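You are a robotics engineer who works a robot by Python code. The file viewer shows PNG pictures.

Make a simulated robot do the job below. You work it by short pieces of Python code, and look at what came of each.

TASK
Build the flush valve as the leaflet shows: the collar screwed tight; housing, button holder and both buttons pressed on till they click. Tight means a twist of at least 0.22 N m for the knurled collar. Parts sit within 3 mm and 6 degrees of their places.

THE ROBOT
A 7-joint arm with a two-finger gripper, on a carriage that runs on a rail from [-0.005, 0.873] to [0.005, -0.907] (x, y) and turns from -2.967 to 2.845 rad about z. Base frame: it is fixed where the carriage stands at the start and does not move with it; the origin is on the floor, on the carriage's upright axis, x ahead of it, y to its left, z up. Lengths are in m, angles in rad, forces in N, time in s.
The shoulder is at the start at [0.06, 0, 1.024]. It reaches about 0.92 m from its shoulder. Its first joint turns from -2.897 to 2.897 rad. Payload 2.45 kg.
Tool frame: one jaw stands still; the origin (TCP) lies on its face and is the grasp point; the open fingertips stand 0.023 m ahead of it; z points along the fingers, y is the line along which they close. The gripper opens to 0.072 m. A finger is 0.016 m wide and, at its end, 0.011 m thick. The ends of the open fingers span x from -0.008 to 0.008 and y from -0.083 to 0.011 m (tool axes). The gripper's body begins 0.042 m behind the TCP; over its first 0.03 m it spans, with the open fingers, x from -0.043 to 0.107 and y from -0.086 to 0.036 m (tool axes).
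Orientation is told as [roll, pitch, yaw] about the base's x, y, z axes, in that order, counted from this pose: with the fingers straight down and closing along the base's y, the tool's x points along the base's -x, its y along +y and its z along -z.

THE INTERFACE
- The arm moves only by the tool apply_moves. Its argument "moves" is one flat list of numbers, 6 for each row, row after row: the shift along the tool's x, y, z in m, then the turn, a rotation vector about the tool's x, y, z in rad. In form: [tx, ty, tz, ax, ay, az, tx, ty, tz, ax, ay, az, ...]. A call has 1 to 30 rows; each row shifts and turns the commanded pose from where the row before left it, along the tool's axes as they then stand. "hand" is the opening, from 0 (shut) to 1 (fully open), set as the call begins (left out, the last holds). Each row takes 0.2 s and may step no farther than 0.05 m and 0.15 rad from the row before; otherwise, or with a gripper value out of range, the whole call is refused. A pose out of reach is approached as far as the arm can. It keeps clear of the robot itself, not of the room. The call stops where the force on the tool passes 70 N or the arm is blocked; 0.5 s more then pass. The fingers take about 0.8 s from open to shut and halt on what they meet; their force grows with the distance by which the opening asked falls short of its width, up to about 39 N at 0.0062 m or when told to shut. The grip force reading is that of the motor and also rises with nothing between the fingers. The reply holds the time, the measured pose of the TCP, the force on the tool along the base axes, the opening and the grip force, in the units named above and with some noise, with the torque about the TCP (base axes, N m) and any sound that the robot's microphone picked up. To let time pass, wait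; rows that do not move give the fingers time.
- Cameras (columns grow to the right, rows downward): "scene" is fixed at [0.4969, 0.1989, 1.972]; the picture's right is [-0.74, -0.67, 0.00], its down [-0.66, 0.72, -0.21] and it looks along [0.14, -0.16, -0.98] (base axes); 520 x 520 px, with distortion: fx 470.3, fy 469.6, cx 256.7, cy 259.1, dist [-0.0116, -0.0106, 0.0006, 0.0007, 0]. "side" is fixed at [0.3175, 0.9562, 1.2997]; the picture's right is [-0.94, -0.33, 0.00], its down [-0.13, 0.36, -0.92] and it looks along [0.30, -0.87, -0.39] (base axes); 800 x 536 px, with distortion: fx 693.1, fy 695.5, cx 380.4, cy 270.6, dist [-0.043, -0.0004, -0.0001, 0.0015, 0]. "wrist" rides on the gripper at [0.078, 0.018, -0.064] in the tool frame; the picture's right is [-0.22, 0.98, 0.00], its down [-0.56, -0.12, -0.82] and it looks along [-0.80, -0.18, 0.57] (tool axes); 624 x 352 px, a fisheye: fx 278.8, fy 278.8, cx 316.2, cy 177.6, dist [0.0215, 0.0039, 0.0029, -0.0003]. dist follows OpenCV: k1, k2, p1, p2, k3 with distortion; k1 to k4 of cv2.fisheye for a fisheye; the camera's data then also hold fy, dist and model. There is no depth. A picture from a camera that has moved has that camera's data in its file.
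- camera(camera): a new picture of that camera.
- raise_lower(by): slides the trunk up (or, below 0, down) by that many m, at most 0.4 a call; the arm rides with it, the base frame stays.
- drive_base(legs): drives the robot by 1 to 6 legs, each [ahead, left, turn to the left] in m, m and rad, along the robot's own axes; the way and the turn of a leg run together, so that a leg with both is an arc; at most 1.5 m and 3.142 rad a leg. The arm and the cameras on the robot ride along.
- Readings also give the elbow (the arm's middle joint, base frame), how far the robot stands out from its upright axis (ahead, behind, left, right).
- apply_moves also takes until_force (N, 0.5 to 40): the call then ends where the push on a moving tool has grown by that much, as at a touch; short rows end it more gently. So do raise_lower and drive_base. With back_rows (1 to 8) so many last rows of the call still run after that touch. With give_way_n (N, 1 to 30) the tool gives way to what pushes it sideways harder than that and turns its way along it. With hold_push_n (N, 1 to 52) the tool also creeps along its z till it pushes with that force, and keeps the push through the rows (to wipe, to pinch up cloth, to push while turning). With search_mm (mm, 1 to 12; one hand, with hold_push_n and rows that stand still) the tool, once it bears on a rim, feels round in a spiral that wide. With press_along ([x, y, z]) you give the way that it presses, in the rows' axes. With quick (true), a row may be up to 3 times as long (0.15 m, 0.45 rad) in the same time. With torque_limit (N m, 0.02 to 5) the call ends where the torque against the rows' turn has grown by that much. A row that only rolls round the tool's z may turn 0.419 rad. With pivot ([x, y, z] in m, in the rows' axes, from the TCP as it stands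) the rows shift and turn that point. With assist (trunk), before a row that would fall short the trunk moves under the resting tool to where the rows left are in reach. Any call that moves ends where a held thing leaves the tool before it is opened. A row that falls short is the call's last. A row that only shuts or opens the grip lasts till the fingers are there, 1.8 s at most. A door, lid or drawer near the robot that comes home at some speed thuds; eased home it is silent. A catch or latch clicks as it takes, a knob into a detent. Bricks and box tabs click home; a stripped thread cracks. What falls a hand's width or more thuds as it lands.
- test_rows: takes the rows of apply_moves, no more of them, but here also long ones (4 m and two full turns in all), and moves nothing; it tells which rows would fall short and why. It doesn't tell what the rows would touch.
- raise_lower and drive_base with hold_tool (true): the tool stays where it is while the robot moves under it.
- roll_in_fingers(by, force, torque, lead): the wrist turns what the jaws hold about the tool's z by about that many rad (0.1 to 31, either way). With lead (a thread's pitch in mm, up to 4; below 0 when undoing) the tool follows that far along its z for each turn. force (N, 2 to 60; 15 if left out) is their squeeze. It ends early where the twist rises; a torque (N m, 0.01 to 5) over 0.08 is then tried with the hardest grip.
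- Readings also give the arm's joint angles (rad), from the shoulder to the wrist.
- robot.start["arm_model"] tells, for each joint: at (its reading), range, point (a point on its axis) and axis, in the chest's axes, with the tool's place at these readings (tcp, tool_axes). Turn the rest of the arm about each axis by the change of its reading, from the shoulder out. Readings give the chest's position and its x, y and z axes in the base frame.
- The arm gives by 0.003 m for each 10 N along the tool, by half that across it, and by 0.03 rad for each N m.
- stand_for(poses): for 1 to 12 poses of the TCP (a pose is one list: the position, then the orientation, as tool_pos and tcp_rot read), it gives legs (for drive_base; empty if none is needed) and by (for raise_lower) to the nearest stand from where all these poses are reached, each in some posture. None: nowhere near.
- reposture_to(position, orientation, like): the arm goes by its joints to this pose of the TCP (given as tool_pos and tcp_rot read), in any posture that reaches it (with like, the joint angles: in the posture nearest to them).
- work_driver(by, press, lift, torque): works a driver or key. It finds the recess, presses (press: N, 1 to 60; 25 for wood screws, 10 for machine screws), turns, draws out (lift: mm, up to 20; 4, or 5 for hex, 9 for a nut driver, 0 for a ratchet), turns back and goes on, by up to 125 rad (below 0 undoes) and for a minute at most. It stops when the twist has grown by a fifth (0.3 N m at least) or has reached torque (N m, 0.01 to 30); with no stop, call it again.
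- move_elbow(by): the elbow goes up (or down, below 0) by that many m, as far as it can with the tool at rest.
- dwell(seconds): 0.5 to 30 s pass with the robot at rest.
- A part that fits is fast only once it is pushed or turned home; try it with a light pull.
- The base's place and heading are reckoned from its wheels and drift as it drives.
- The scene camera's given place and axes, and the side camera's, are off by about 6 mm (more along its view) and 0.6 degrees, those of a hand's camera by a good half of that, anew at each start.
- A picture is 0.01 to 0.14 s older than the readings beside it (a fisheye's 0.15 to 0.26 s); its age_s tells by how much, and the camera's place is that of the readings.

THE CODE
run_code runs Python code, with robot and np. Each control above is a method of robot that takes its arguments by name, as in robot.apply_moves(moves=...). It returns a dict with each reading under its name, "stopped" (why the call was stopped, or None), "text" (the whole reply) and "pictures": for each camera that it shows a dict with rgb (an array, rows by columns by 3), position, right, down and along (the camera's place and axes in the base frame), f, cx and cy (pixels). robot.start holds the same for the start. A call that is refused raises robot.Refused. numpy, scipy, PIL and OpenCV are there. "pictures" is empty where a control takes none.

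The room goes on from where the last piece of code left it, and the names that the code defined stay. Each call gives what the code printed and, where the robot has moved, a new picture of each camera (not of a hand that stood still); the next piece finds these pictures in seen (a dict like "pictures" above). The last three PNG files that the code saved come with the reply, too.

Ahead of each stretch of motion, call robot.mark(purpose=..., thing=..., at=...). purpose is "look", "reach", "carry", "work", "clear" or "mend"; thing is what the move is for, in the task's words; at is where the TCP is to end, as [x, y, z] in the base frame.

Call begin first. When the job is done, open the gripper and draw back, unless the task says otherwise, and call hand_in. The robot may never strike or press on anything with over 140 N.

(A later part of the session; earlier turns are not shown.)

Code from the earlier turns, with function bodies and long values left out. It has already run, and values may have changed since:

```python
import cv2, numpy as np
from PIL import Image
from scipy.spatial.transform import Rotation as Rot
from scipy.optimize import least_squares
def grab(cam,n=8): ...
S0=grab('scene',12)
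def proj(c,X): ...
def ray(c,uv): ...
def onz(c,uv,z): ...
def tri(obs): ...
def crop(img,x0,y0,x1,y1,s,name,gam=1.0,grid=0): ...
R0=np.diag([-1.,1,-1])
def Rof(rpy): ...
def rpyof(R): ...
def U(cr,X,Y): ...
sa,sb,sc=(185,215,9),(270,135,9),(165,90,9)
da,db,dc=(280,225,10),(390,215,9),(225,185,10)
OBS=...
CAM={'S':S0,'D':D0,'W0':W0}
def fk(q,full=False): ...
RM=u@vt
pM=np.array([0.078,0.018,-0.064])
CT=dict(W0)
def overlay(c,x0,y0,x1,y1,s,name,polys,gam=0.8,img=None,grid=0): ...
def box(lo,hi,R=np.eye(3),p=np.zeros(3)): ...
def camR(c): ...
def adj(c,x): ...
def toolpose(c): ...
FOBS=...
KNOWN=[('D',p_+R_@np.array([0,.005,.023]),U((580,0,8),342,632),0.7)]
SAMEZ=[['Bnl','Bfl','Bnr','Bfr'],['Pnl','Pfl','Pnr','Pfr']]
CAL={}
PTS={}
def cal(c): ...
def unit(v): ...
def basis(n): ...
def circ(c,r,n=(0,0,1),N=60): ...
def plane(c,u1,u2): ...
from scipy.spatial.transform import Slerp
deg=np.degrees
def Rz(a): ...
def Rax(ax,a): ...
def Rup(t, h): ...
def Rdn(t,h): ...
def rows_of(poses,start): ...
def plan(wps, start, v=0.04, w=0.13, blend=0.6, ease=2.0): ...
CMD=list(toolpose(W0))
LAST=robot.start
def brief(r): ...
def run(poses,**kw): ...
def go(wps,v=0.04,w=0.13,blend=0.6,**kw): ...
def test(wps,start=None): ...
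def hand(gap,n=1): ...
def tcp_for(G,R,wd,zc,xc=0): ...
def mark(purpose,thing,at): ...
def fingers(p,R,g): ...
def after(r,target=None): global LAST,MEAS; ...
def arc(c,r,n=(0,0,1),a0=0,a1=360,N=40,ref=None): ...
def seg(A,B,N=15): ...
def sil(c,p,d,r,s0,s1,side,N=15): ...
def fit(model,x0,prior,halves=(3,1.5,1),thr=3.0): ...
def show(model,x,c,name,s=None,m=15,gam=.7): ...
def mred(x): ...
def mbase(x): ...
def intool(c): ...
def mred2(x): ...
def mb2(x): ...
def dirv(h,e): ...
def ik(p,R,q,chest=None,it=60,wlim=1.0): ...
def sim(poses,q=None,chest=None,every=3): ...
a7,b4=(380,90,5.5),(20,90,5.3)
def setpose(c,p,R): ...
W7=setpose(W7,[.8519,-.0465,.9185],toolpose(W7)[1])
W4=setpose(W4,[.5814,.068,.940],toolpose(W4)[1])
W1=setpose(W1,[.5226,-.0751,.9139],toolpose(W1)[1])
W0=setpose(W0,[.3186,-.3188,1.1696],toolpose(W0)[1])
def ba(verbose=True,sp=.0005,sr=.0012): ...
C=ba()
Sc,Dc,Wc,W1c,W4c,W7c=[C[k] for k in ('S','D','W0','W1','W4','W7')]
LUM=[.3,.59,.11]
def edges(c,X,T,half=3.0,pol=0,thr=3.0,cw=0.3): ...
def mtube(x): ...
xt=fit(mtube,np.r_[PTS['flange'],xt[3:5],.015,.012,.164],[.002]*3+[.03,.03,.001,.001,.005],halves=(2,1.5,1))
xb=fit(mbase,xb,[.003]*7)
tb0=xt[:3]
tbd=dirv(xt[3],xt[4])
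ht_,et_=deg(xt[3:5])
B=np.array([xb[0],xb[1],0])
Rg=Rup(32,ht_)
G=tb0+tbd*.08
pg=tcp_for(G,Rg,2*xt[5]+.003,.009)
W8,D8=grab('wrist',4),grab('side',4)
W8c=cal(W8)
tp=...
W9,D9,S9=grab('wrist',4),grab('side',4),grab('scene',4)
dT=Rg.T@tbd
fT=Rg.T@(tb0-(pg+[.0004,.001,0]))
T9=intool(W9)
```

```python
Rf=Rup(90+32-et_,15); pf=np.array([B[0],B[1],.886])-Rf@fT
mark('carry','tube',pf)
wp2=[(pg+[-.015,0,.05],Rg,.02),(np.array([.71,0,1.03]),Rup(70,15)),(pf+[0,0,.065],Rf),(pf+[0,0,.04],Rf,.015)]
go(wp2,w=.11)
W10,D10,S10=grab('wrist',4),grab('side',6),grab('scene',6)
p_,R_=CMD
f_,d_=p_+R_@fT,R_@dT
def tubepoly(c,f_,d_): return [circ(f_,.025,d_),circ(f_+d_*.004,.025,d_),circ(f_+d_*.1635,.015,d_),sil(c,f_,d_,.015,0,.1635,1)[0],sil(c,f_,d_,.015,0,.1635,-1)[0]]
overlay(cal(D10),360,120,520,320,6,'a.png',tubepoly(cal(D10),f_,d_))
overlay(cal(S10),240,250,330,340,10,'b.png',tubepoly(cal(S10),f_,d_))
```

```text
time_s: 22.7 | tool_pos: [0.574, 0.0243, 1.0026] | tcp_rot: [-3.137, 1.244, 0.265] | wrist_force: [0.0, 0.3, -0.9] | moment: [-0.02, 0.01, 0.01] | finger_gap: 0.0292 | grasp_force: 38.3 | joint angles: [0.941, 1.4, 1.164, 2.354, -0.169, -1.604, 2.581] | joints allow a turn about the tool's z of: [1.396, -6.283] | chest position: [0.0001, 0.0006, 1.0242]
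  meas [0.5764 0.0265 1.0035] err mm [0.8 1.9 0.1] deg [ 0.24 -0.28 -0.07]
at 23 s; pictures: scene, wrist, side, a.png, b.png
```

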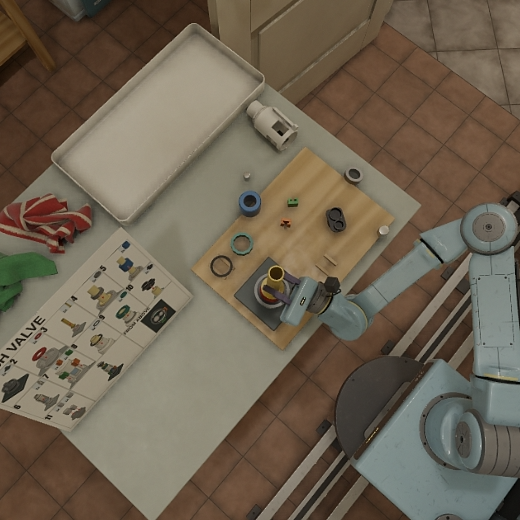

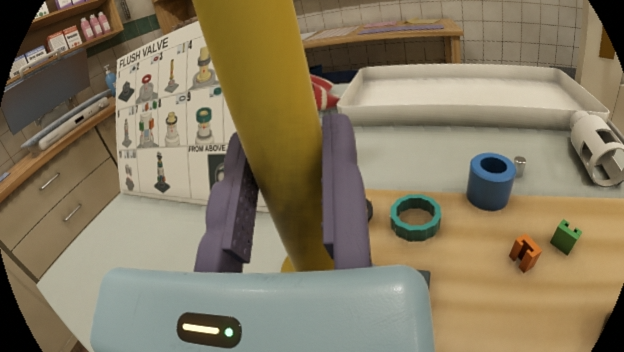

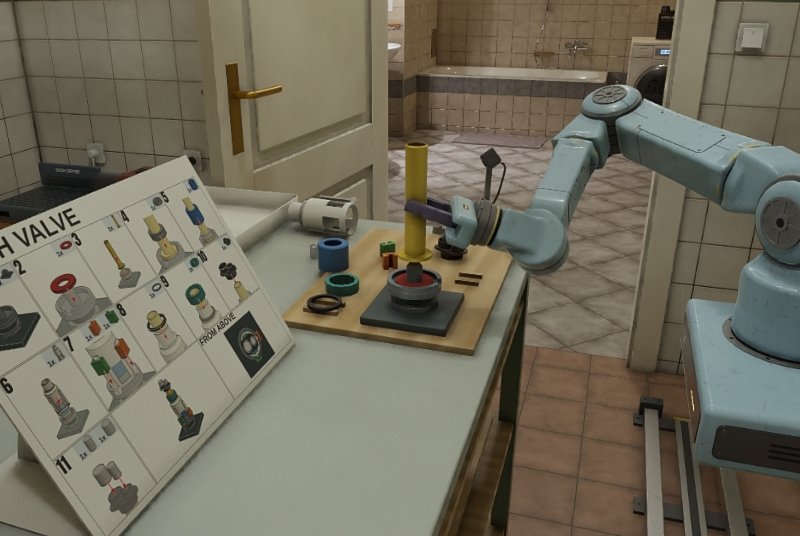

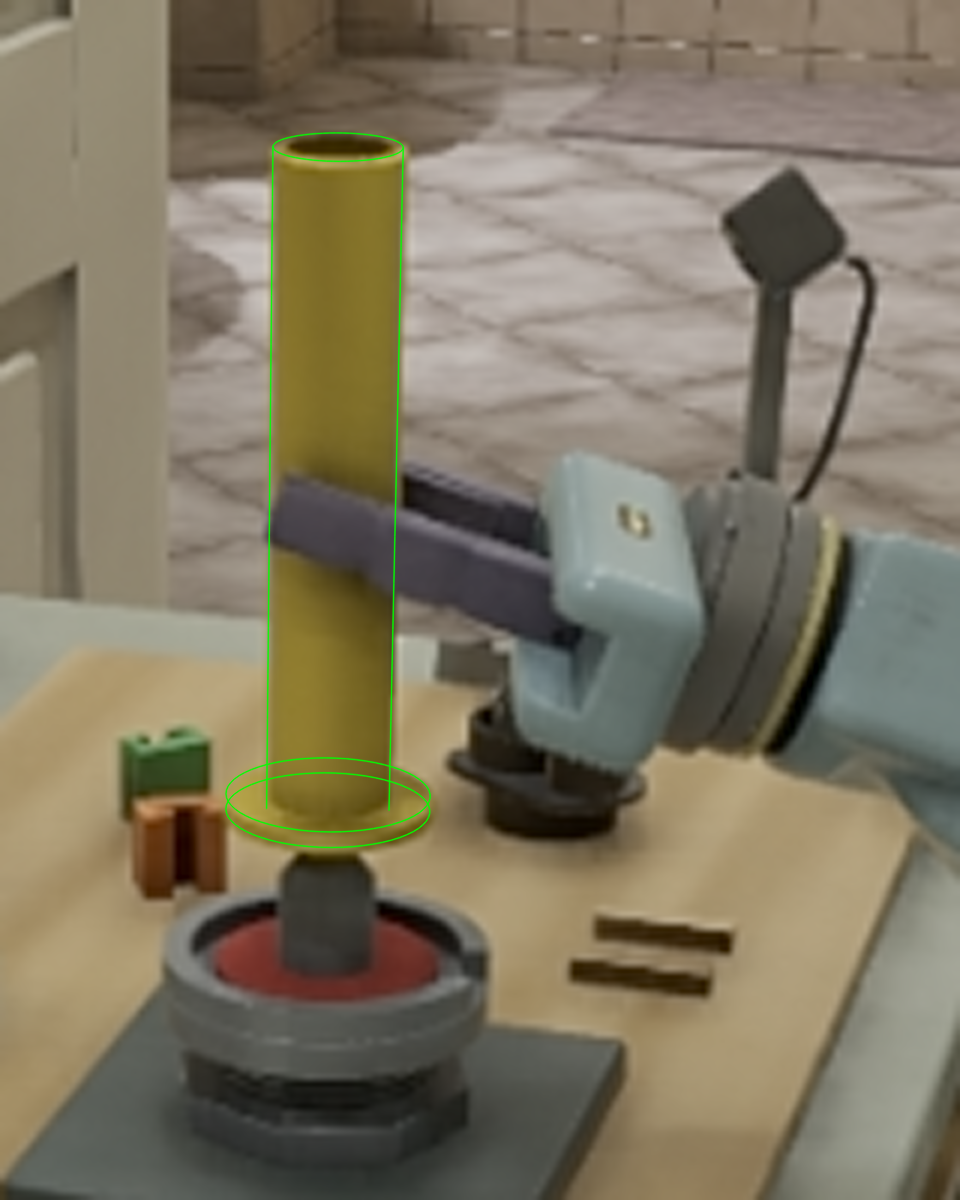

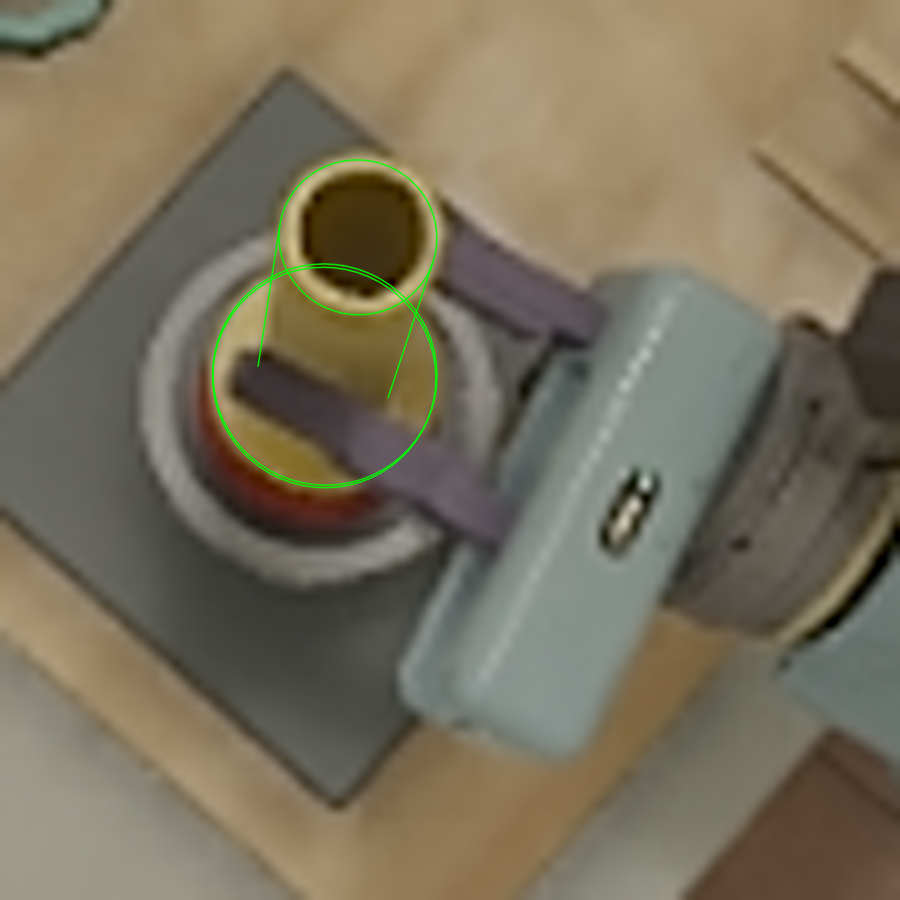

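```python
Sx,Dx=cal(S10),cal(D10)
def mt2(x):
    p=x[:3]; d=unit([x[3],x[4],1]); r=x[5]
    return [(Dx,sil(Dx,p,d,r,.09,.158,1)),(Dx,sil(Dx,p,d,r,.09,.158,-1)),(Dx,sil(Dx,p,d,r,.02,.05,1)),(Dx,sil(Dx,p,d,r,.02,.05,-1)),(Sx,arc(p+d*.1635,x[6],d)),(Dx,arc(p+d*.1635,x[6],d,a0=20,a1=180)),(Sx,arc(p+d*.004,x[7],d,a0=-10,a1=150))]
x2=fit(mt2,np.r_[f_,0,0,.0152,.012,.0255],[.002]*3+[.02,.02,.001,.001,.0005],halves=(1.5,1,1))
print('offset bottom',(x2[:2]-B[:2])*1e3,'top',(x2[:2]+x2[3:5]*.1635-B[:2])*1e3)
```

```text
fit [ 0.5792  0.0414  0.9258  0.0039 -0.0092  0.0153  0.0123  0.0261] sd [0.0001 0.0004 0.0001 0.001  0.0024 0.0001 0.0001 0.0003] med px 0.1 n [15, 15, 15, 15, 40, 40, 40]
offset bottom [-0.76057659  0.26711536] top [-0.12632933 -1.24032221]
at 23 s; pictures: none, as the robot has not moved
```

```python
p=CMD[0]+[.0006,0,0]
mark('carry','tube',p+[0,0,-.04])
go([(p+[0,0,-.005],Rf),(p+[0,0,-.036],Rf),(p+[0,0,-.042],Rf,.002)],v=.005,blend=0,until_force=4)
D11,S11=grab('side',6),grab('scene',6)
Sx,Dx=cal(S11),cal(D11)
x2=fit(mt2,np.r_[B[:2],x2[2]+CMD[0][2]-p[2],0,0,.0152,.012,.0255],[.002]*3+[.02,.02,.001,.001,.0005],halves=(1.5,1,1))
show(mt2,x2,Dx,'a.png',m=40)
```

```text
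time_s: 24.3 | tool_pos: [0.5762, 0.0253, 0.9848] | tcp_rot: [-3.136, 1.246, 0.266] | wrist_force: [-0.6, -0.6, -0.3] | moment: [-0.03, 0.0, -0.01] | finger_gap: 0.0292 | grasp_force: 38.4 | joint angles: [0.93, 1.426, 1.129, 2.339, -0.202, -1.614, 2.592] | joints allow a turn about the tool's z of: [1.222, -6.283] | chest position: [-0.0006, -0.0, 1.0237] | stopped in row 6: the force on the tool changed by as much as was asked; the commanded pose now lies on the row's line, as far along as the tool got
  meas [0.5767 0.0272 0.987 ] err mm [ 0.5  2.5 25.6] deg [ 0.23 -0.25 -0.03]
  STOP: stopped in row 6: the force on the tool changed by as much as was asked; the commanded pose now lies on the row's line, as far along as the tool got [0.5767 0.0272 0.987 ]
fit [ 0.5803  0.0419  0.9088  0.0058 -0.0127  0.0151  0.0123  0.0261] sd [0.0001 0.0003 0.0001 0.001  0.0024 0.0001 0.0001 0.0003] med px 0.1 n [15, 15, 15, 15, 40, 40, 40]
a.png (363, 116, 5)
at 24 s; pictures: scene, wrist, side, a.png
```

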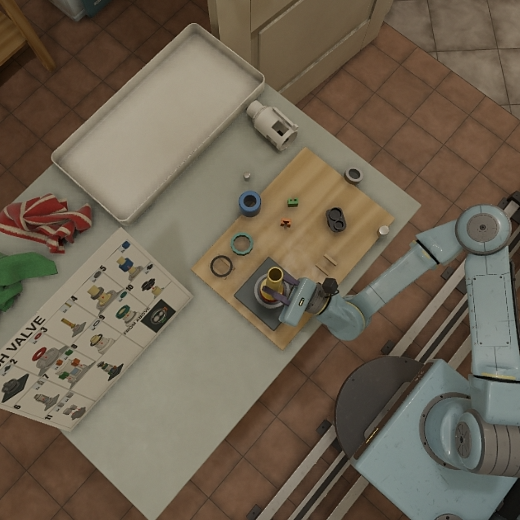

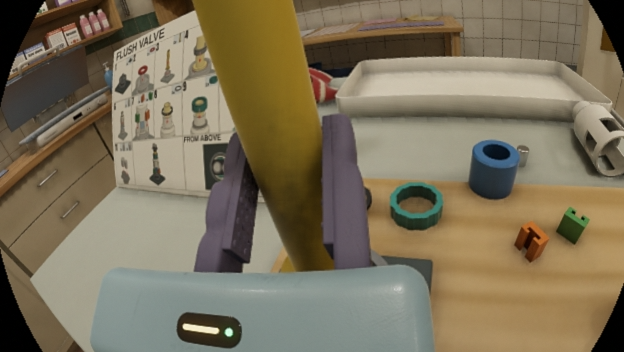

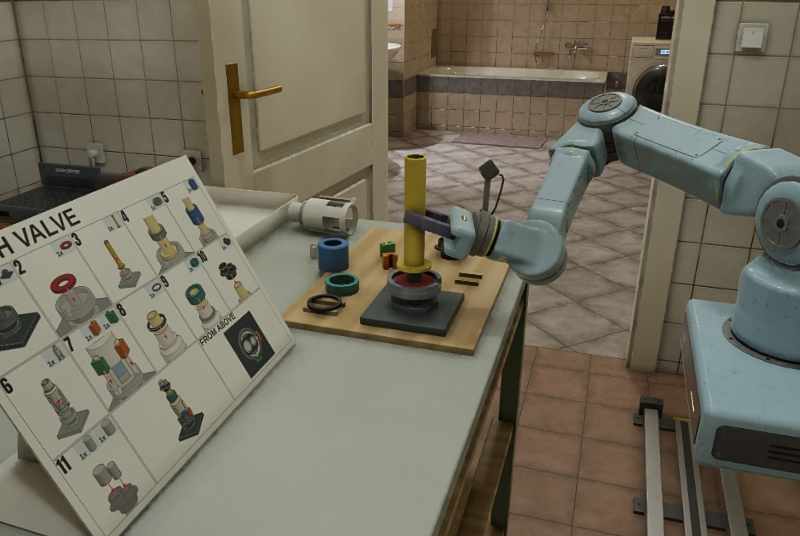

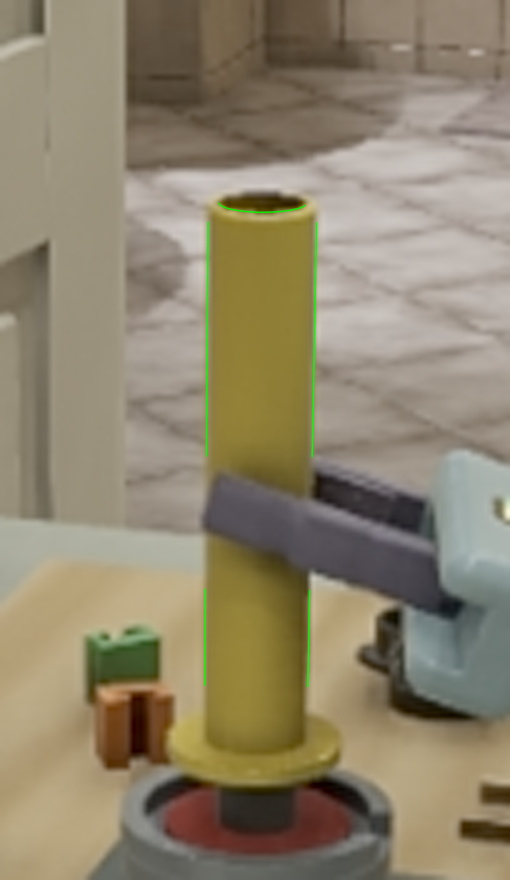

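```python
CMD[:]=[np.array([p[0],p[1],.986]),Rf]
def run(poses,**kw):
    for i in range(0,len(poses),30):
        ch=poses[i:i+30]; st=(CMD[0].copy(),CMD[1].copy()); r=after(robot.apply_moves(moves=rows_of(ch,CMD),**kw),ch[-1])
        if r['stopped']:
            if "row's line" in r['stopped']:
                m=(MEAS[0]+np.array(r['tool_pos']))/2; L=[st]+list(ch); best=None
                for a,b in zip(L[:-1],L[1:]):
                    sl=Slerp([0,1],Rot.from_matrix([a[1],b[1]]))
                    for t in np.linspace(0,1,41):
                        pp=a[0]+t*(b[0]-a[0]); RR=sl(t).as_matrix(); e=np.linalg.norm(pp-m)**2+(.1*Rot.from_matrix(RR.T@MEAS[1]).magnitude())**2
                        if best is None or e<best[0]: best=(e,pp,RR)
                CMD[:]=[best[1],best[2]]; print('  CMD',CMD[0].round(4))
            break
    return r
p=CMD[0]+[-.0003,-.0009,0]
go([(p+[0,0,-.001],Rf),(p+[0,0,-.019],Rf),(p+[0,0,-.025],Rf,.002)],v=.004,blend=0,until_force=6)
D11,S11=grab('side',6),grab('scene',6)
Sx,Dx=cal(S11),cal(D11)
x2=fit(mt2,np.r_[B[:2],x2[2]+CMD[0][2]-p[2],0,0,.0152,.012,.0255],[.002]*3+[.02,.02,.001,.001,.0005],halves=(1.5,1,1))
show(mt2,x2,Dx,'a.png',m=40)
```

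```text
time_s: 26.6 | tool_pos: [0.5762, 0.0244, 0.9643] | tcp_rot: [-3.134, 1.245, 0.268] | wrist_force: [0.0, 0.7, 0.8] | moment: [0.03, -0.02, 0.02] | finger_gap: 0.0292 | grasp_force: 38.4 | joint angles: [0.927, 1.473, 1.091, 2.32, -0.255, -1.62, 2.59] | joints allow a turn about the tool's z of: [1.222, -6.283] | chest position: [-0.0006, -0.0, 1.0236] | stopped in row 8: the force on the tool changed by as much as was asked; the commanded pose now lies on the row's line, as far along as the tool got
  meas [0.5761 0.0262 0.9641] err mm [0.2 2.5 3.1] deg [ 0.17 -0.13 -0.02]
  STOP: stopped in row 8: the force on the tool changed by as much as was asked; the commanded pose now lies on the row's line, as far along as the tool got [0.5761 0.0262 0.9641]
  CMD [0.5759 0.0237 0.9642]
fit [ 0.5799  0.041   0.8876  0.0049 -0.0122  0.0151  0.0122  0.0256] sd [0.0001 0.0003 0.0001 0.001  0.0021 0.0001 0.0001 0.0002] med px 0.1 n [15, 15, 15, 15, 40, 40, 39]
a.png (363, 130, 5)
at 27 s; pictures: scene, wrist, side, a.png
```

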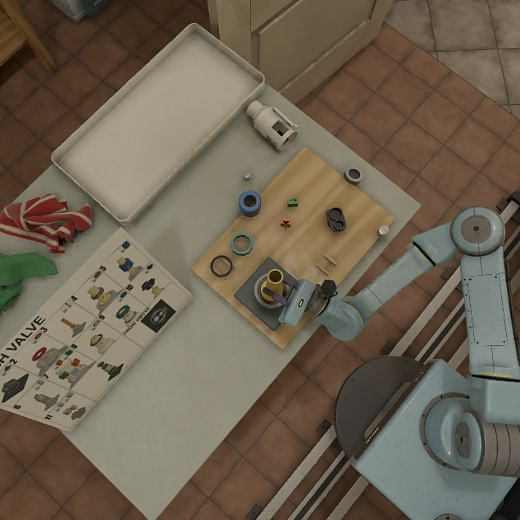

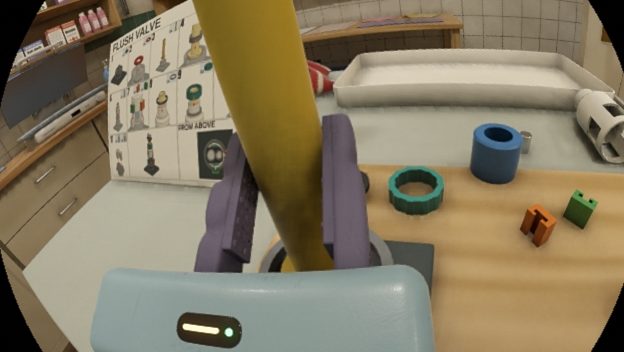

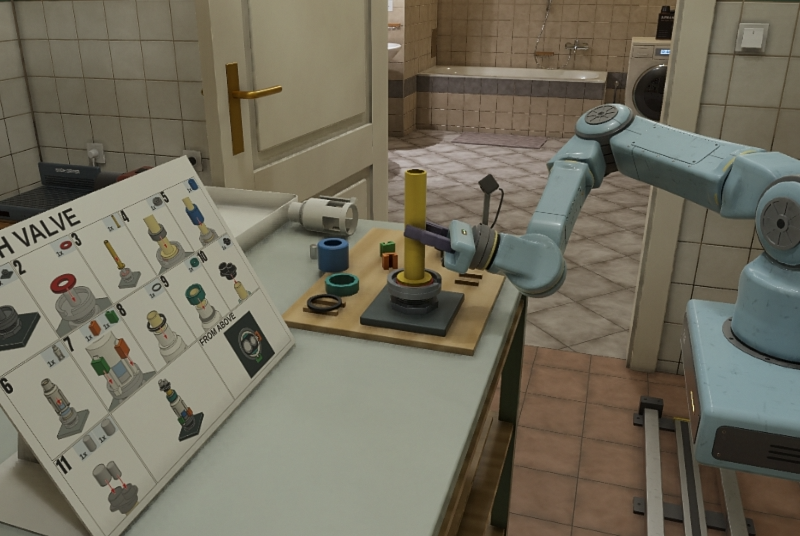

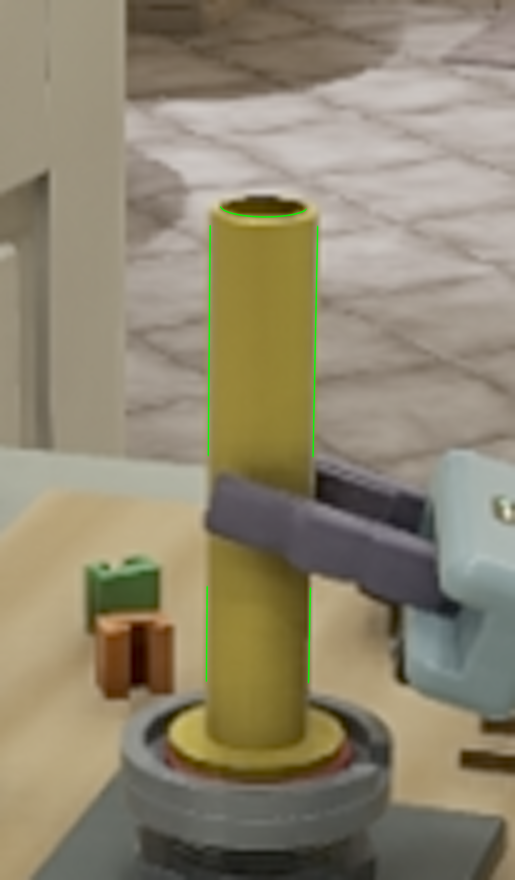

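```python
def varc(c,ctr,r,n,near=True,span=75,N=24):
    v=c['position']-np.array(ctr); return arc(ctr,r,n,-span,span,N,ref=v if near else -v)
def mgrey(x):
    p=x[:3]; n=unit([x[3],x[4],1]); ro,ri,h=x[5:8]; b=p-n*h
    return [(Sc,arc(p,ri,n)),(Sc,varc(Sc,p,ro,n)),(Sc,varc(Sc,b,ro,n)),(W1c,arc(p,ri,n)),(W1c,varc(W1c,p,ro,n,span=60)),(W4c,varc(W4c,b,ro,n)),(W4c,varc(W4c,p,ro,n,False)),
     (W4c,sil(W4c,b,n,ro,.001,h-.001,1,8)),(W4c,sil(W4c,b,n,ro,.001,h-.001,-1,8)),(Dc,sil(Dc,b,n,ro,.005,h-.001,1,8)),(Dc,sil(Dc,b,n,ro,.005,h-.001,-1,8)),(Dc,varc(Dc,p,ro,n,span=60)),(Dc,varc(Dc,b,ro,n,span=60))]
xg=fit(mgrey,np.r_[PTS['grey'],0,-.38,.023,.0157,.013],[.002]*3+[.1,.1,.002,.001,.002],halves=(2.5,2,1.5,1))
ims=[show(mgrey,xg,c,None,s=10,m=10) for c in (Sc,W1c,W4c,Dc)]
def tile(ims,name):
    h=max(i.shape[0] for i in ims); Image.fromarray(np.hstack([np.pad(i,((0,h-i.shape[0]),(0,4),(0,0))) for i in ims])).save(name)
tile(ims,'a.png')
def mblue(x):
    p=x[:3]; n=np.array([0,0,1.]); ro,ri,h=x[3:6]; b=p-n*h; o=[]
    for c in (Sc,W4c,W7c,Dc): o+=[(c,arc(p,ri,n))]
    for c in (W4c,W7c,Dc): o+=[(c,sil(c,b,n,ro,.005,h-.005,1)),(c,sil(c,b,n,ro,.005,h-.005,-1))]
    return o
xbl=fit(mblue,np.r_[PTS['blue'],.026,.0157,.045],[.002]*3+[.002,.001,.002],halves=(2.5,1.5,1))
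tile([show(mblue,xbl,c,None,s=6,m=10) for c in (Sc,W7c,W4c,Dc)],'b.png')
```

```text
fit [ 0.6257 -0.3345  0.8396  0.0071 -0.312   0.0236  0.0158  0.0139] sd [0.0001 0.0002 0.0001 0.0047 0.0047 0.0001 0.0001 0.0001] med px 0.12 n [40, 24, 22, 38, 23, 23, 18, 8, 8, 8, 8, 21, 24]
None (333, 158, 10)
None (99, 178, 10)
None (23, 140, 10)
None (422, 216, 10)
fit [ 0.7663 -0.0903  0.8767  0.027   0.0159  0.045 ] sd [0.0001 0.     0.0001 0.0001 0.     0.002 ] med px 0.13 n [40, 40, 40, 40, 15, 15, 13, 13, 15, 15]
None (232, 184, 6)
None (381, 185, 6)
None (193, 189, 6)
None (307, 229, 6)
at 27 s; pictures: a.png, b.png
```

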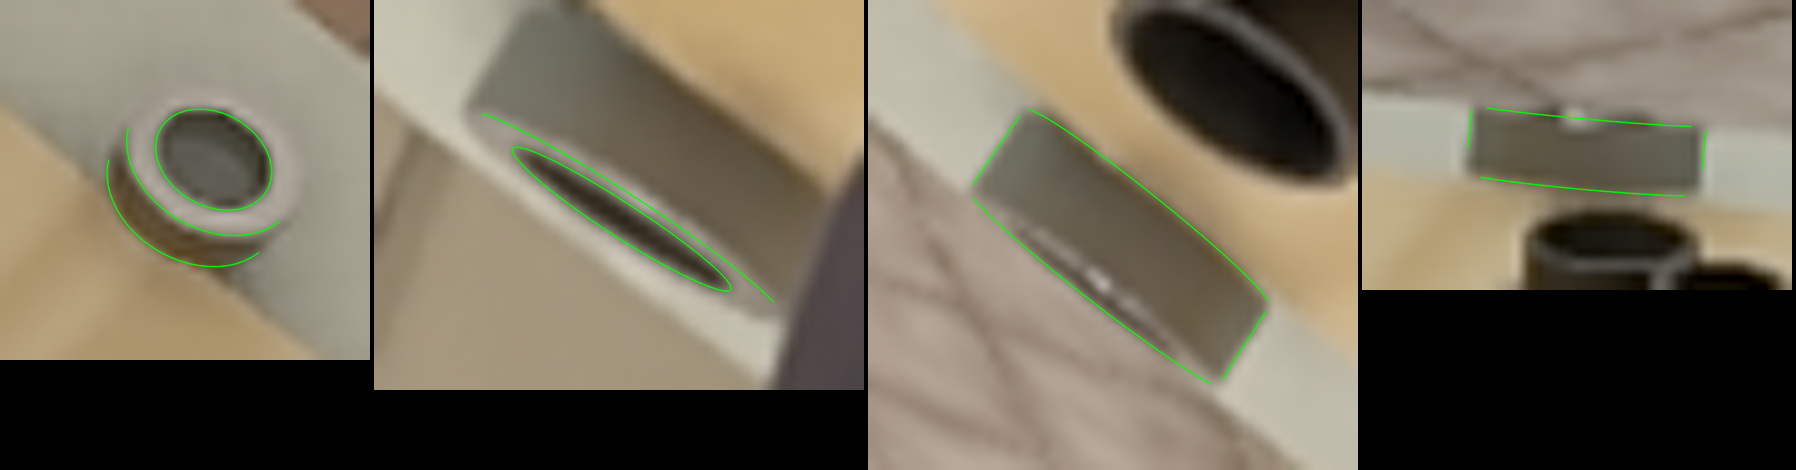

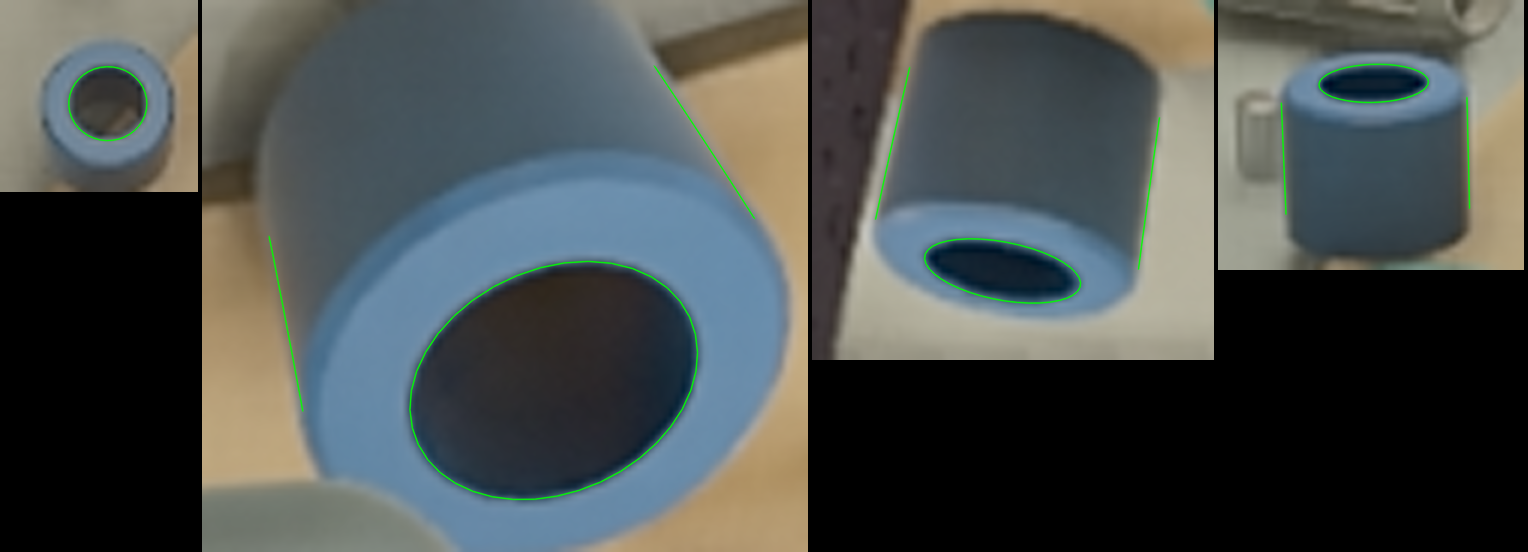

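```python
def boxpts(lo,hi,st=.004):
    g=[np.linspace(a,b,max(2,int((b-a)/st)+1)) for a,b in zip(lo,hi)]; X=np.stack(np.meshgrid(*g,indexing='ij'),-1).reshape(-1,3)
    return X[(np.isclose(X,lo)|np.isclose(X,hi)).any(1)]
def handpts(g):
    u=np.random.RandomState(0).randn(500,3); u/=np.linalg.norm(u,axis=1,keepdims=True)
    return dict(fix=np.r_[boxpts([-.008,0,0],[.008,.011,.023]),boxpts([-.008,0,-.042],[.008,.016,0])],mov=np.r_[boxpts([-.008,-g-.011,0],[.008,-g,.023]),boxpts([-.008,-g-.016,-.042],[.008,-g,0])],
      body=boxpts([-.0225,-.086,-.076],[.0225,.025,-.042]),block=boxpts([-.043,-.018,-.085],[-.02,.018,-.047]),
      link=np.concatenate([circ([0,0,z],.037) for z in np.arange(-.18,-.075,.008)]),wrist=u*.063+[0,0,-.18],
      cam=boxpts([-.014,-.014,-.026],[.014,.014,0.002])@RM.T+pM,brk=np.concatenate([seg([.03,.007,-.088],[.085,.019,-.071])[0]+o for o in ([0,.005,.005],[0,-.005,.005],[0,.005,-.005],[0,-.005,-.005])]))
def sdbox(X,lo,hi):
    q=np.abs(X-(np.array(lo)+hi)/2)-(np.array(hi)-lo)/2; return np.linalg.norm(np.maximum(q,0),axis=1)+np.minimum(q.max(1),0)
def sdcyl(X,p,d,r,h):
    s=(X-p)@d; q=np.c_[np.linalg.norm(X-p-np.outer(s,d),axis=1)-r,np.abs(s-h/2)-h/2]; return np.linalg.norm(np.maximum(q,0),axis=1)+np.minimum(q.max(1),0)
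Z=np.array([0,0,1.])
def vc(x,y,z0,z1,r): return lambda X: sdcyl(X,np.array([x,y,z0]),Z,r,z1-z0)
trr=[tri([(Dc,U(dc,720,103)),(Sc,np.array([266,79.]))])[0]]; print('tray corner',trr, onz(Sc,[U(sc,400,415),U(sc,215,600),U(sc,820,5)],.864))
hb=np.array([.8075,-.2845,.8525]); hd=unit([.996,-.087,0])
WORLD=dict(table=lambda X:sdbox(X,[.444,-.392,.78],[1.4,.7,.8192]),board=lambda X:sdbox(X,[.470,-.314,.81],[.770,.126,.8312]),plate=lambda X:sdbox(X,[.516,-.023,.83],[.644,.105,.8447]),
 seat=vc(B[0],B[1],.84,.8897,.041),tube=vc(B[0],B[1],.88,1.051,.0152),blue=vc(.7663,-.0903,.83,.8767,.027),collar=vc(.7146,-.003,.83,.85,.028),oring=vc(.7143,.0715,.83,.845,.032),
 orange=vc(.67,-.1165,.83,.8565,.015),green=vc(.6915,-.168,.83,.8565,.015),holder=vc(.58,-.205,.83,.86,.034),bigb=vc(.476,-.26,.83,.857,.0125),smallb=vc(.828,-.146,.82,.845,.009),
 housing=lambda X:sdcyl(X,hb,hd,.04,.137),tray=lambda X:sdbox(X,[.945,-.37,.82],[1.25,.17,.866]))
def clear(poses,g,skip=(),lim=.012):
    H=handpts(g); out={}
    for i,(p,R) in enumerate([a[:2] for a in poses]):
        for k,X in H.items():
            Y=X@R.T+p
            for w,f in WORLD.items():
                if w in skip: continue
                d=f(Y).min()
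                if d<lim and d<out.get((k,w),(1,))[0]: out[k,w]=(d,i)
    print({f'{k}-{w}':(round(float(d)*1e3,1),i) for (k,w),(d,i) in out.items()})
def Rto(n): 
    n=unit(n); ax=np.cross(Z,n); return Rot.from_rotvec(ax/max(np.linalg.norm(ax),1e-9)*np.arccos(n[2])).as_matrix()
gn=unit([xg[3],xg[4],1]); gc=xg[:3]-gn*.007
back=(CMD[0]-Rf[:,2]*.045+Rf[:,1]*.004+[0,0,.03],Rf)
for h,cy,hb_ in ((-90,0,-20),(90,-.27,45)):
    Rg=Rto(gn)@Rup(44,h); pg=tcp_for(gc,Rg,.050,.016); print(h,pg); clear([(pg,Rg)],.058)
    Rb=Rup(44,hb_); pb=tcp_for([B[0],B[1],.904],Rb,.047,.016); clear([(pb+[0,0,z],Rb) for z in np.arange(0,.17,.01)],.047)
    wp=[back,(pg+[0,0,.06],Rg),(pg,Rg),(pg+[0,0,.08],Rg),(pb+[0,0,.18],Rb),(pb,Rb)]
    if cy==0: test(wp)
    sim(plan(wp,CMD),chest=[0,cy,1.024],every=4)
```

```text
tray corner [array([ 0.96767999, -0.37484435,  0.86351287])] [[ 0.96453209 -0.15531355  0.864     ]
 [ 0.9642865  -0.07902835  0.864     ]
 [ 0.96309695 -0.33263739  0.864     ]]
-90 [ 0.60077042 -0.32526496  0.847424  ]
{'fix-table': (4.1, 0), 'fix-board': (9.4, 0), 'mov-table': (3.6, 0), 'mov-board': (9.1, 0)}
{'fix-seat': (3.7, 0), 'fix-tube': (8.3, 0), 'mov-seat': (3.7, 0), 'mov-tube': (8.3, 0), 'body-tube': (8.9, 0), 'cam-tube': (11.8, 0)}
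every row is in reach
0 [ 0.95  1.47  1.1   2.35 -0.25 -1.62  2.58] err 0.0 dq 0.03 elbow [ 0.32 -0.31  0.02]
4 [ 1.1   1.54  1.25  2.48  0.17 -1.77  2.55] err 0.0 dq 0.15 elbow [ 0.28 -0.35  0.  ]
8 [ 1.16  1.64  1.5   2.4   0.77 -1.98  2.59] err 0.0 dq 0.15 elbow [ 0.26 -0.36 -0.03]
12 [ 1.16  1.67  1.69  2.16  1.34 -2.22  2.7 ] err 0.0 dq 0.14 elbow [ 0.26 -0.35 -0.04]
16 [ 1.12  1.55  1.66  1.76  1.79 -2.22  2.76] err 0.0 dq 0.12 elbow [ 0.27 -0.35  0.01]
20 [ 1.07  1.52  1.53  1.48  1.93 -2.13  2.69] err 0.0 dq 0.03 elbow [ 0.29 -0.34  0.02]
24 [ 1.07  1.31  1.56  1.74  2.03 -2.08  2.64] err 0.0 dq 0.11 elbow [ 0.28 -0.33  0.11]
28 [ 0.98  1.2   1.71  2.01  2.01 -2.06  2.53] err 0.0 dq 0.05 elbow [ 0.3  -0.29  0.15]
32 [ 0.81  1.19  1.83  2.12  1.97 -2.07  2.37] err 0.0 dq 0.04 elbow [ 0.34 -0.25  0.16]
36 [ 0.77  1.44  1.58  2.25  1.65 -2.09  2.52] err 0.0 dq 0.08 elbow [ 0.38 -0.25  0.05]
37 [ 0.77  1.46  1.56  2.26  1.62 -2.09  2.53] err 0.0 dq 0.03 elbow [ 0.38 -0.25  0.04]
90 [ 0.65074642 -0.34643358  0.84046553]
{'fix-table': (3.1, 0), 'fix-board': (9.9, 0), 'mov-table': (3.6, 0), 'mov-board': (10.2, 0)}
{'fix-seat': (3.7, 0), 'fix-tube': (8.3, 0), 'mov-seat': (3.7, 0), 'mov-tube': (8.3, 0), 'body-tube': (8.9, 0), 'cam-tube': (11.8, 0)}
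0 [ 0.28  1.72  1.35  2.1   0.1  -1.99  2.33] err 0.0 dq 0.65 elbow [ 0.46 -0.07 -0.07]
4 [ 0.62  1.39  1.14  2.3  -0.1  -1.41  2.4 ] err 0.0 dq 0.26 elbow [ 0.41 -0.21  0.06]
8 [ 1.02  1.5   1.33  2.02 -1.57 -0.08  3.  ] err 5.9 dq 0.7 elbow [ 0.31 -0.33  0.02]
9 [ 1.03  1.45  1.3   2.03 -1.57 -0.06  3.  ] err 47.8 dq 0.06 elbow [ 0.3  -0.33  0.04]
10 [ 1.03  1.39  1.25  2.04 -1.57 -0.06  3.  ] err 88.7 dq 0.06 elbow [ 0.3  -0.33  0.06]
11 [ 1.02  1.32  1.17  2.04 -1.57 -0.09  3.  ] err 129.9 dq 0.08 elbow [ 0.3  -0.32  0.09]
12 [ 0.99  1.23  1.05  2.03 -1.57 -0.16  3.  ] err 169.1 dq 0.11 elbow [ 0.3  -0.31  0.12]
13 [ 0.93  1.17  0.9   2.02 -1.57 -0.27  3.  ] err 191.9 dq 0.15 elbow [ 0.31 -0.29  0.14]
14 [ 0.88  1.16  0.79  1.99 -1.57 -0.36  3.  ] err 192.4 dq 0.11 elbow [ 0.33 -0.28  0.14]
15 [ 0.89  1.16  0.82  2.   -1.57 -0.34  3.  ] err 194.3 dq 0.03 elbow [ 0.32 -0.28  0.14]
16 [ 0.96  1.16  0.96  2.03 -1.57 -0.21  3.  ] err 197.3 dq 0.14 elbow [ 0.3  -0.29  0.14]
20 [ 0.91  1.38  1.54  1.71 -0.95  0.86  2.11] err 0.0 dq 0.23 elbow [ 0.33 -0.29  0.07]
24 [ 0.6   0.79  1.19  1.86 -0.68  0.3   2.82] err 0.0 dq 0.18 elbow [ 0.33 -0.14  0.27]
28 [-0.03  0.54  0.54  1.86 -0.07  0.1   2.78] err 0.0 dq 0.13 elbow [0.29 0.03 0.33]
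32 [-0.05  0.76  0.51  1.93  0.17 -0.23  2.61] err 0.0 dq 0.03 elbow [0.36 0.03 0.27]
at 27 s; pictures: scene, wrist, side
```

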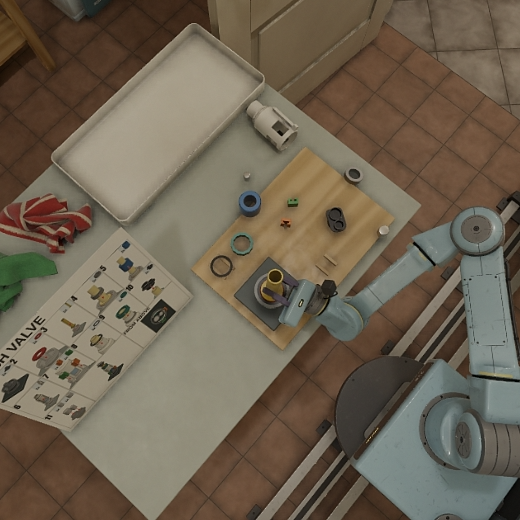

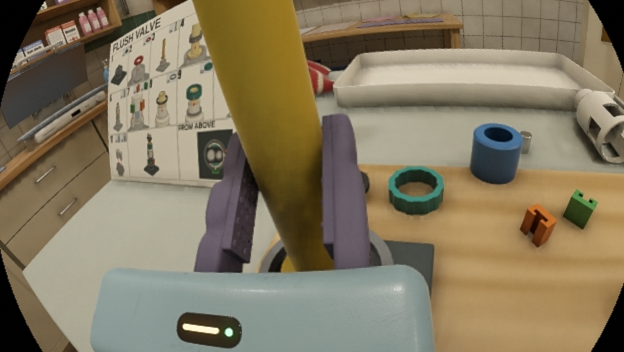

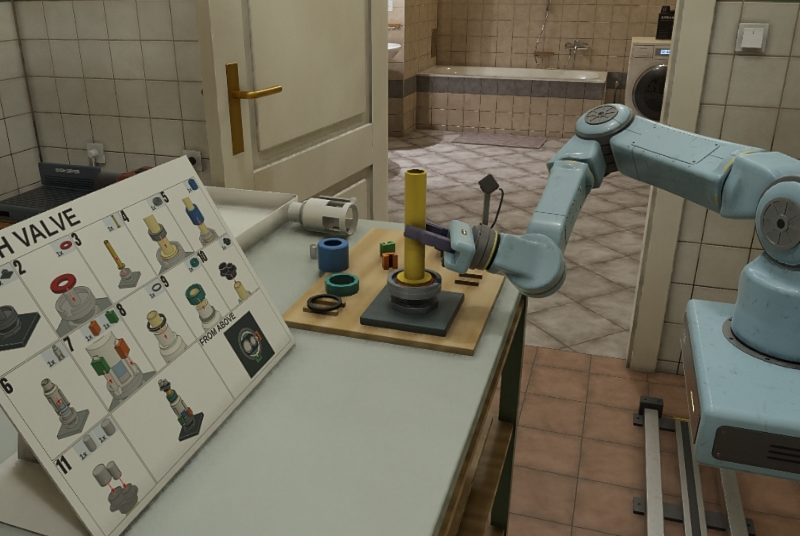

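```python
WORLD['tray']=lambda X:sdbox(X,[.955,-.38,.82],[1.25,.17,.866])
mark('clear','tube',back[0])
run([(CMD[0],Rf),(CMD[0]+Rf[:,1]*.001,Rf),(CMD[0]+Rf[:,1]*.003,Rf)],hand=.058/.072)
Rg=Rto(gn)@Rup(44,-90); pg=tcp_for(gc,Rg,.051,.016); pre=pg-Rg[:,2]*.045
back=(CMD[0]-Rf[:,2]*.05+Rf[:,1]*.003+[0,0,.03],Rf,.02)
pl=plan([back,(np.array([.535,-.10,.975]),Slerp([0,1],Rot.from_matrix([Rf,Rg]))(.3).as_matrix()),(pre+[0,0,.02],Rg),(pre,Rg,.015)],CMD,w=.14)
clear(pl,.058); print(len(pl))
run(pl[:4])
mark('reach','grey ring',pg)
run(pl[4:])
W12,D12,S12=grab('wrist',4),grab('side',6),grab('scene',6)
W12c=cal(W12)
overlay(W12c,0,0,624,352,2.6,'a.png',[circ(xg[:3],.0235,gn),circ(xg[:3],.016,gn)]+[np.array([v]) for v in PTS.values()])
```

```text
time_s: 27.9 | tool_pos: [0.5777, 0.0204, 0.9625] | tcp_rot: [-3.134, 1.245, 0.268] | wrist_force: [0.0, -0.8, -0.2] | moment: [-0.01, -0.02, 0.02] | finger_gap: 0.0578 | grasp_force: 0.0 | joint angles: [0.932, 1.471, 1.087, 2.314, -0.264, -1.611, 2.597] | joints allow a turn about the tool's z of: [1.222, -6.283] | chest position: [-0.0006, -0.0001, 1.0237]
  meas [0.5773 0.0223 0.9638] err mm [ 0.7  1.5 -0.4] deg [ 0.2  -0.19 -0.03]
{'fix-tube': (3.9, 0)}
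22
time_s: 29.2 | tool_pos: [0.5335, -0.005, 0.976] | tcp_rot: [-2.974, 1.283, 0.373] | wrist_force: [0.1, 0.1, 1.4] | moment: [-0.03, 0.03, -0.02] | finger_gap: 0.0578 | grasp_force: 0.0 | joint angles: [1.044, 1.461, 1.119, 2.475, -0.168, -1.676, 2.566] | joints allow a turn about the tool's z of: [1.222, -6.283] | chest position: [0.0014, 0.0005, 1.0225]
  meas [ 0.5341 -0.0038  0.9778] err mm [0.9 2.8 0.2] deg [0.13 0.12 0.07]
time_s: 33.1 | tool_pos: [0.6027, -0.3056, 0.8865] | tcp_rot: [0.008, 0.462, 1.572] | wrist_force: [-0.5, -0.3, -0.3] | moment: [-0.01, 0.03, 0.0] | finger_gap: 0.0578 | grasp_force: 0.1 | joint angles: [1.049, 1.485, 1.529, 1.506, 1.997, -2.164, 2.751] | joints allow a turn about the tool's z of: [0.349, -6.109] | chest position: [-0.0002, -0.0006, 1.0244]
  meas [ 0.6032 -0.3053  0.8872] err mm [ 2.7 -0.2 -0.4] deg [ 0.03 -0.02 -0.1 ]
at 33 s; pictures: scene, wrist, side, a.png
```

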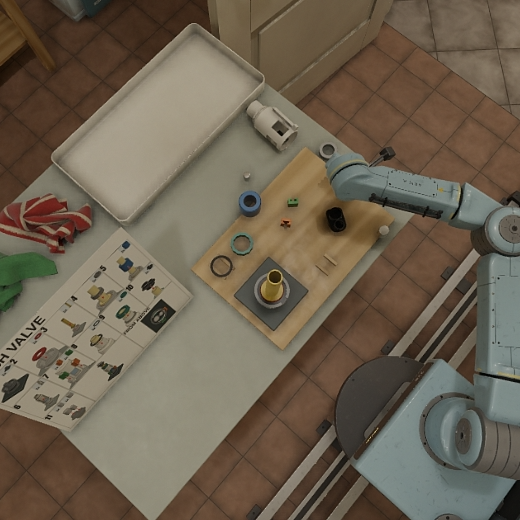

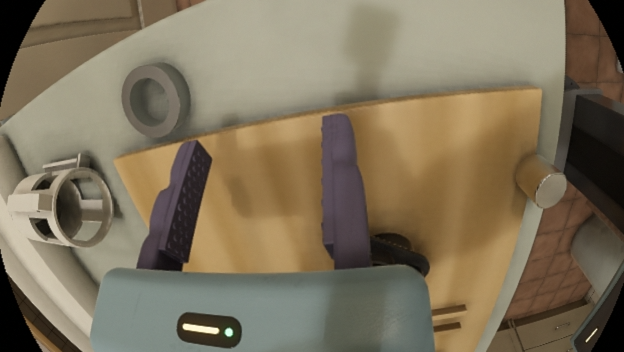

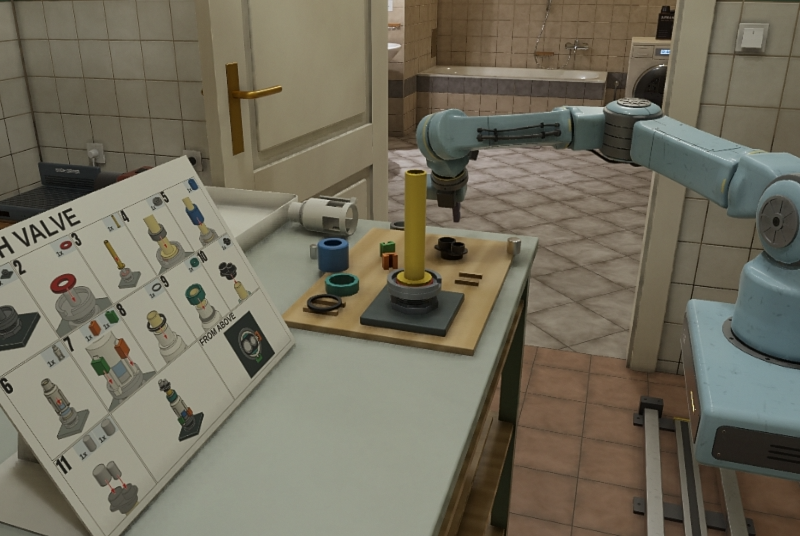

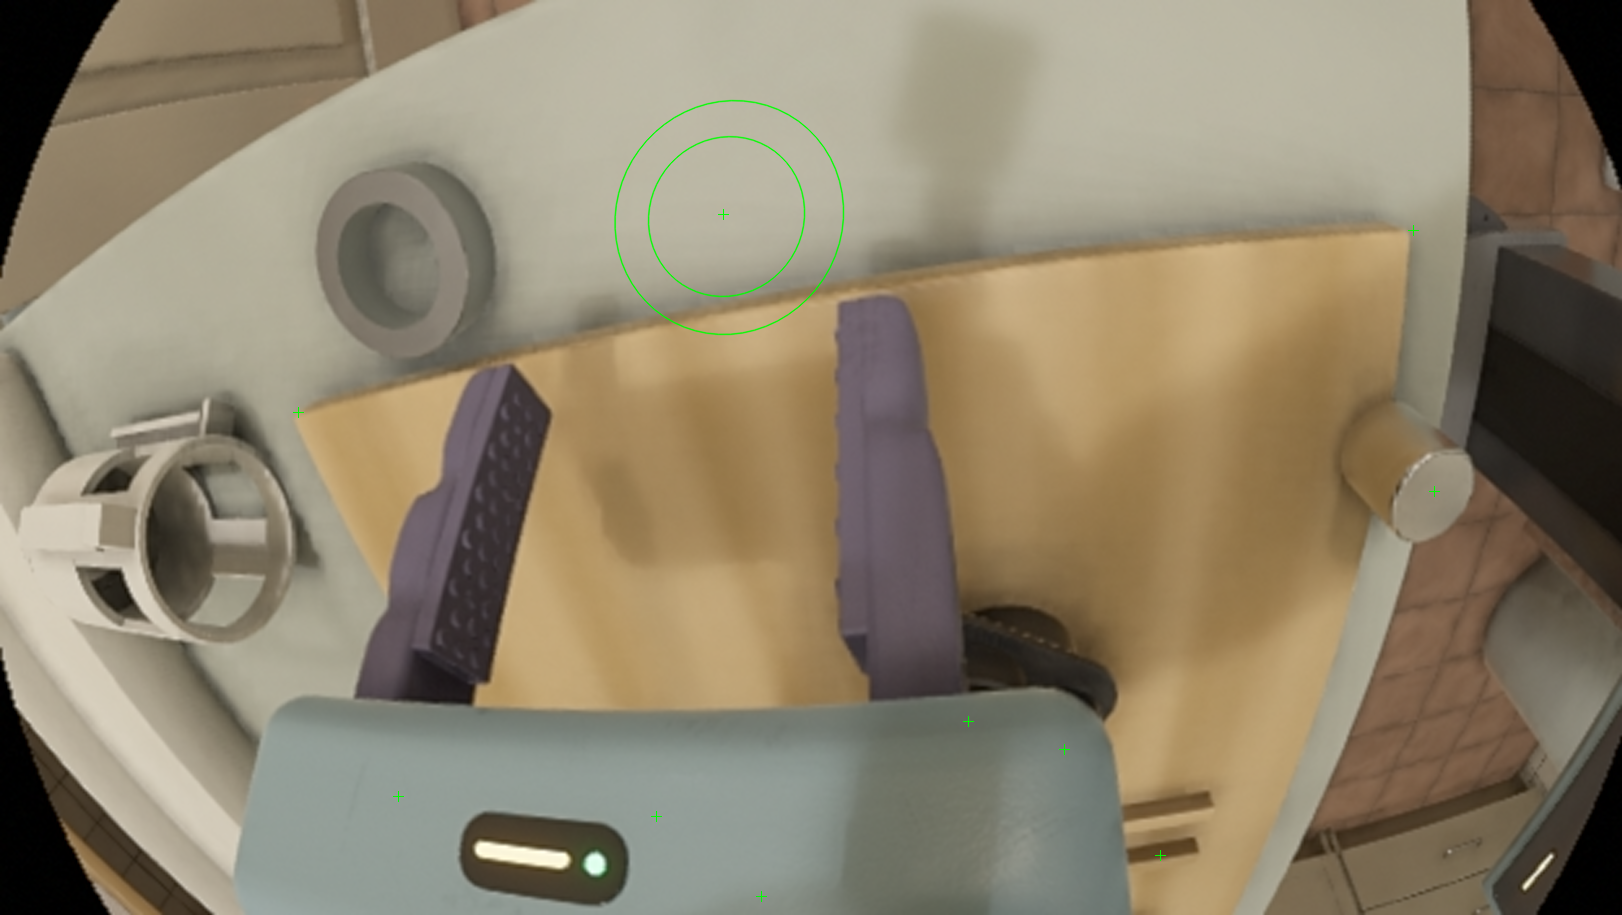

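```python
S12c,D12c=cal(S12),cal(D12)
g0=onz(W12c,U((0,0,2.6),390,265),.8332)[0]; print(g0)
def mgrey(x):
    p=x[:3]; n=unit([x[3],x[4],1]); ro,ri,h=x[5:8]; b=p-n*h
    return [(S12c,arc(p,ri,n)),(S12c,varc(S12c,p,ro,n)),(W12c,arc(p,ri,n)),(W12c,arc(p,ro,n)),(W12c,varc(W12c,b,ro,n)),(D12c,varc(D12c,p,ri,n,False))]
xg=fit(mgrey,np.r_[g0,0,0,.0235,.016,.014],[.002]*3+[.03,.03,.0005,.0005,.001],halves=(2.5,2,1.5,1))
tile([show(mgrey,xg,c,None,s=8,m=10) for c in (S12c,W12c,D12c)],'a.png')
df=np.abs(S12['f32']/S12['f32'].mean()-S0['f32']/S0['f32'].mean()).max(2)
Image.fromarray(cv2.resize(np.clip(df*400,0,255).astype(np.uint8),None,fx=2,fy=2)).save('b.png')
crop(W12,0,135,130,265,9,'c.png',.9,10)
```

```text
[ 0.71315403 -0.34322592  0.8332    ]
fit [ 0.7132 -0.3431  0.8347 -0.0057 -0.0006  0.0239  0.0161  0.0142] sd [0.0003 0.0001 0.0003 0.005  0.0055 0.0001 0.0001 0.0002] med px 0.16 n [24, 19, 39, 39, 23, 10]
None (310, 135, 8)
None (110, 51, 8)
None (386, 211, 8)
at 33 s; pictures: a.png, b.png, c.png
```

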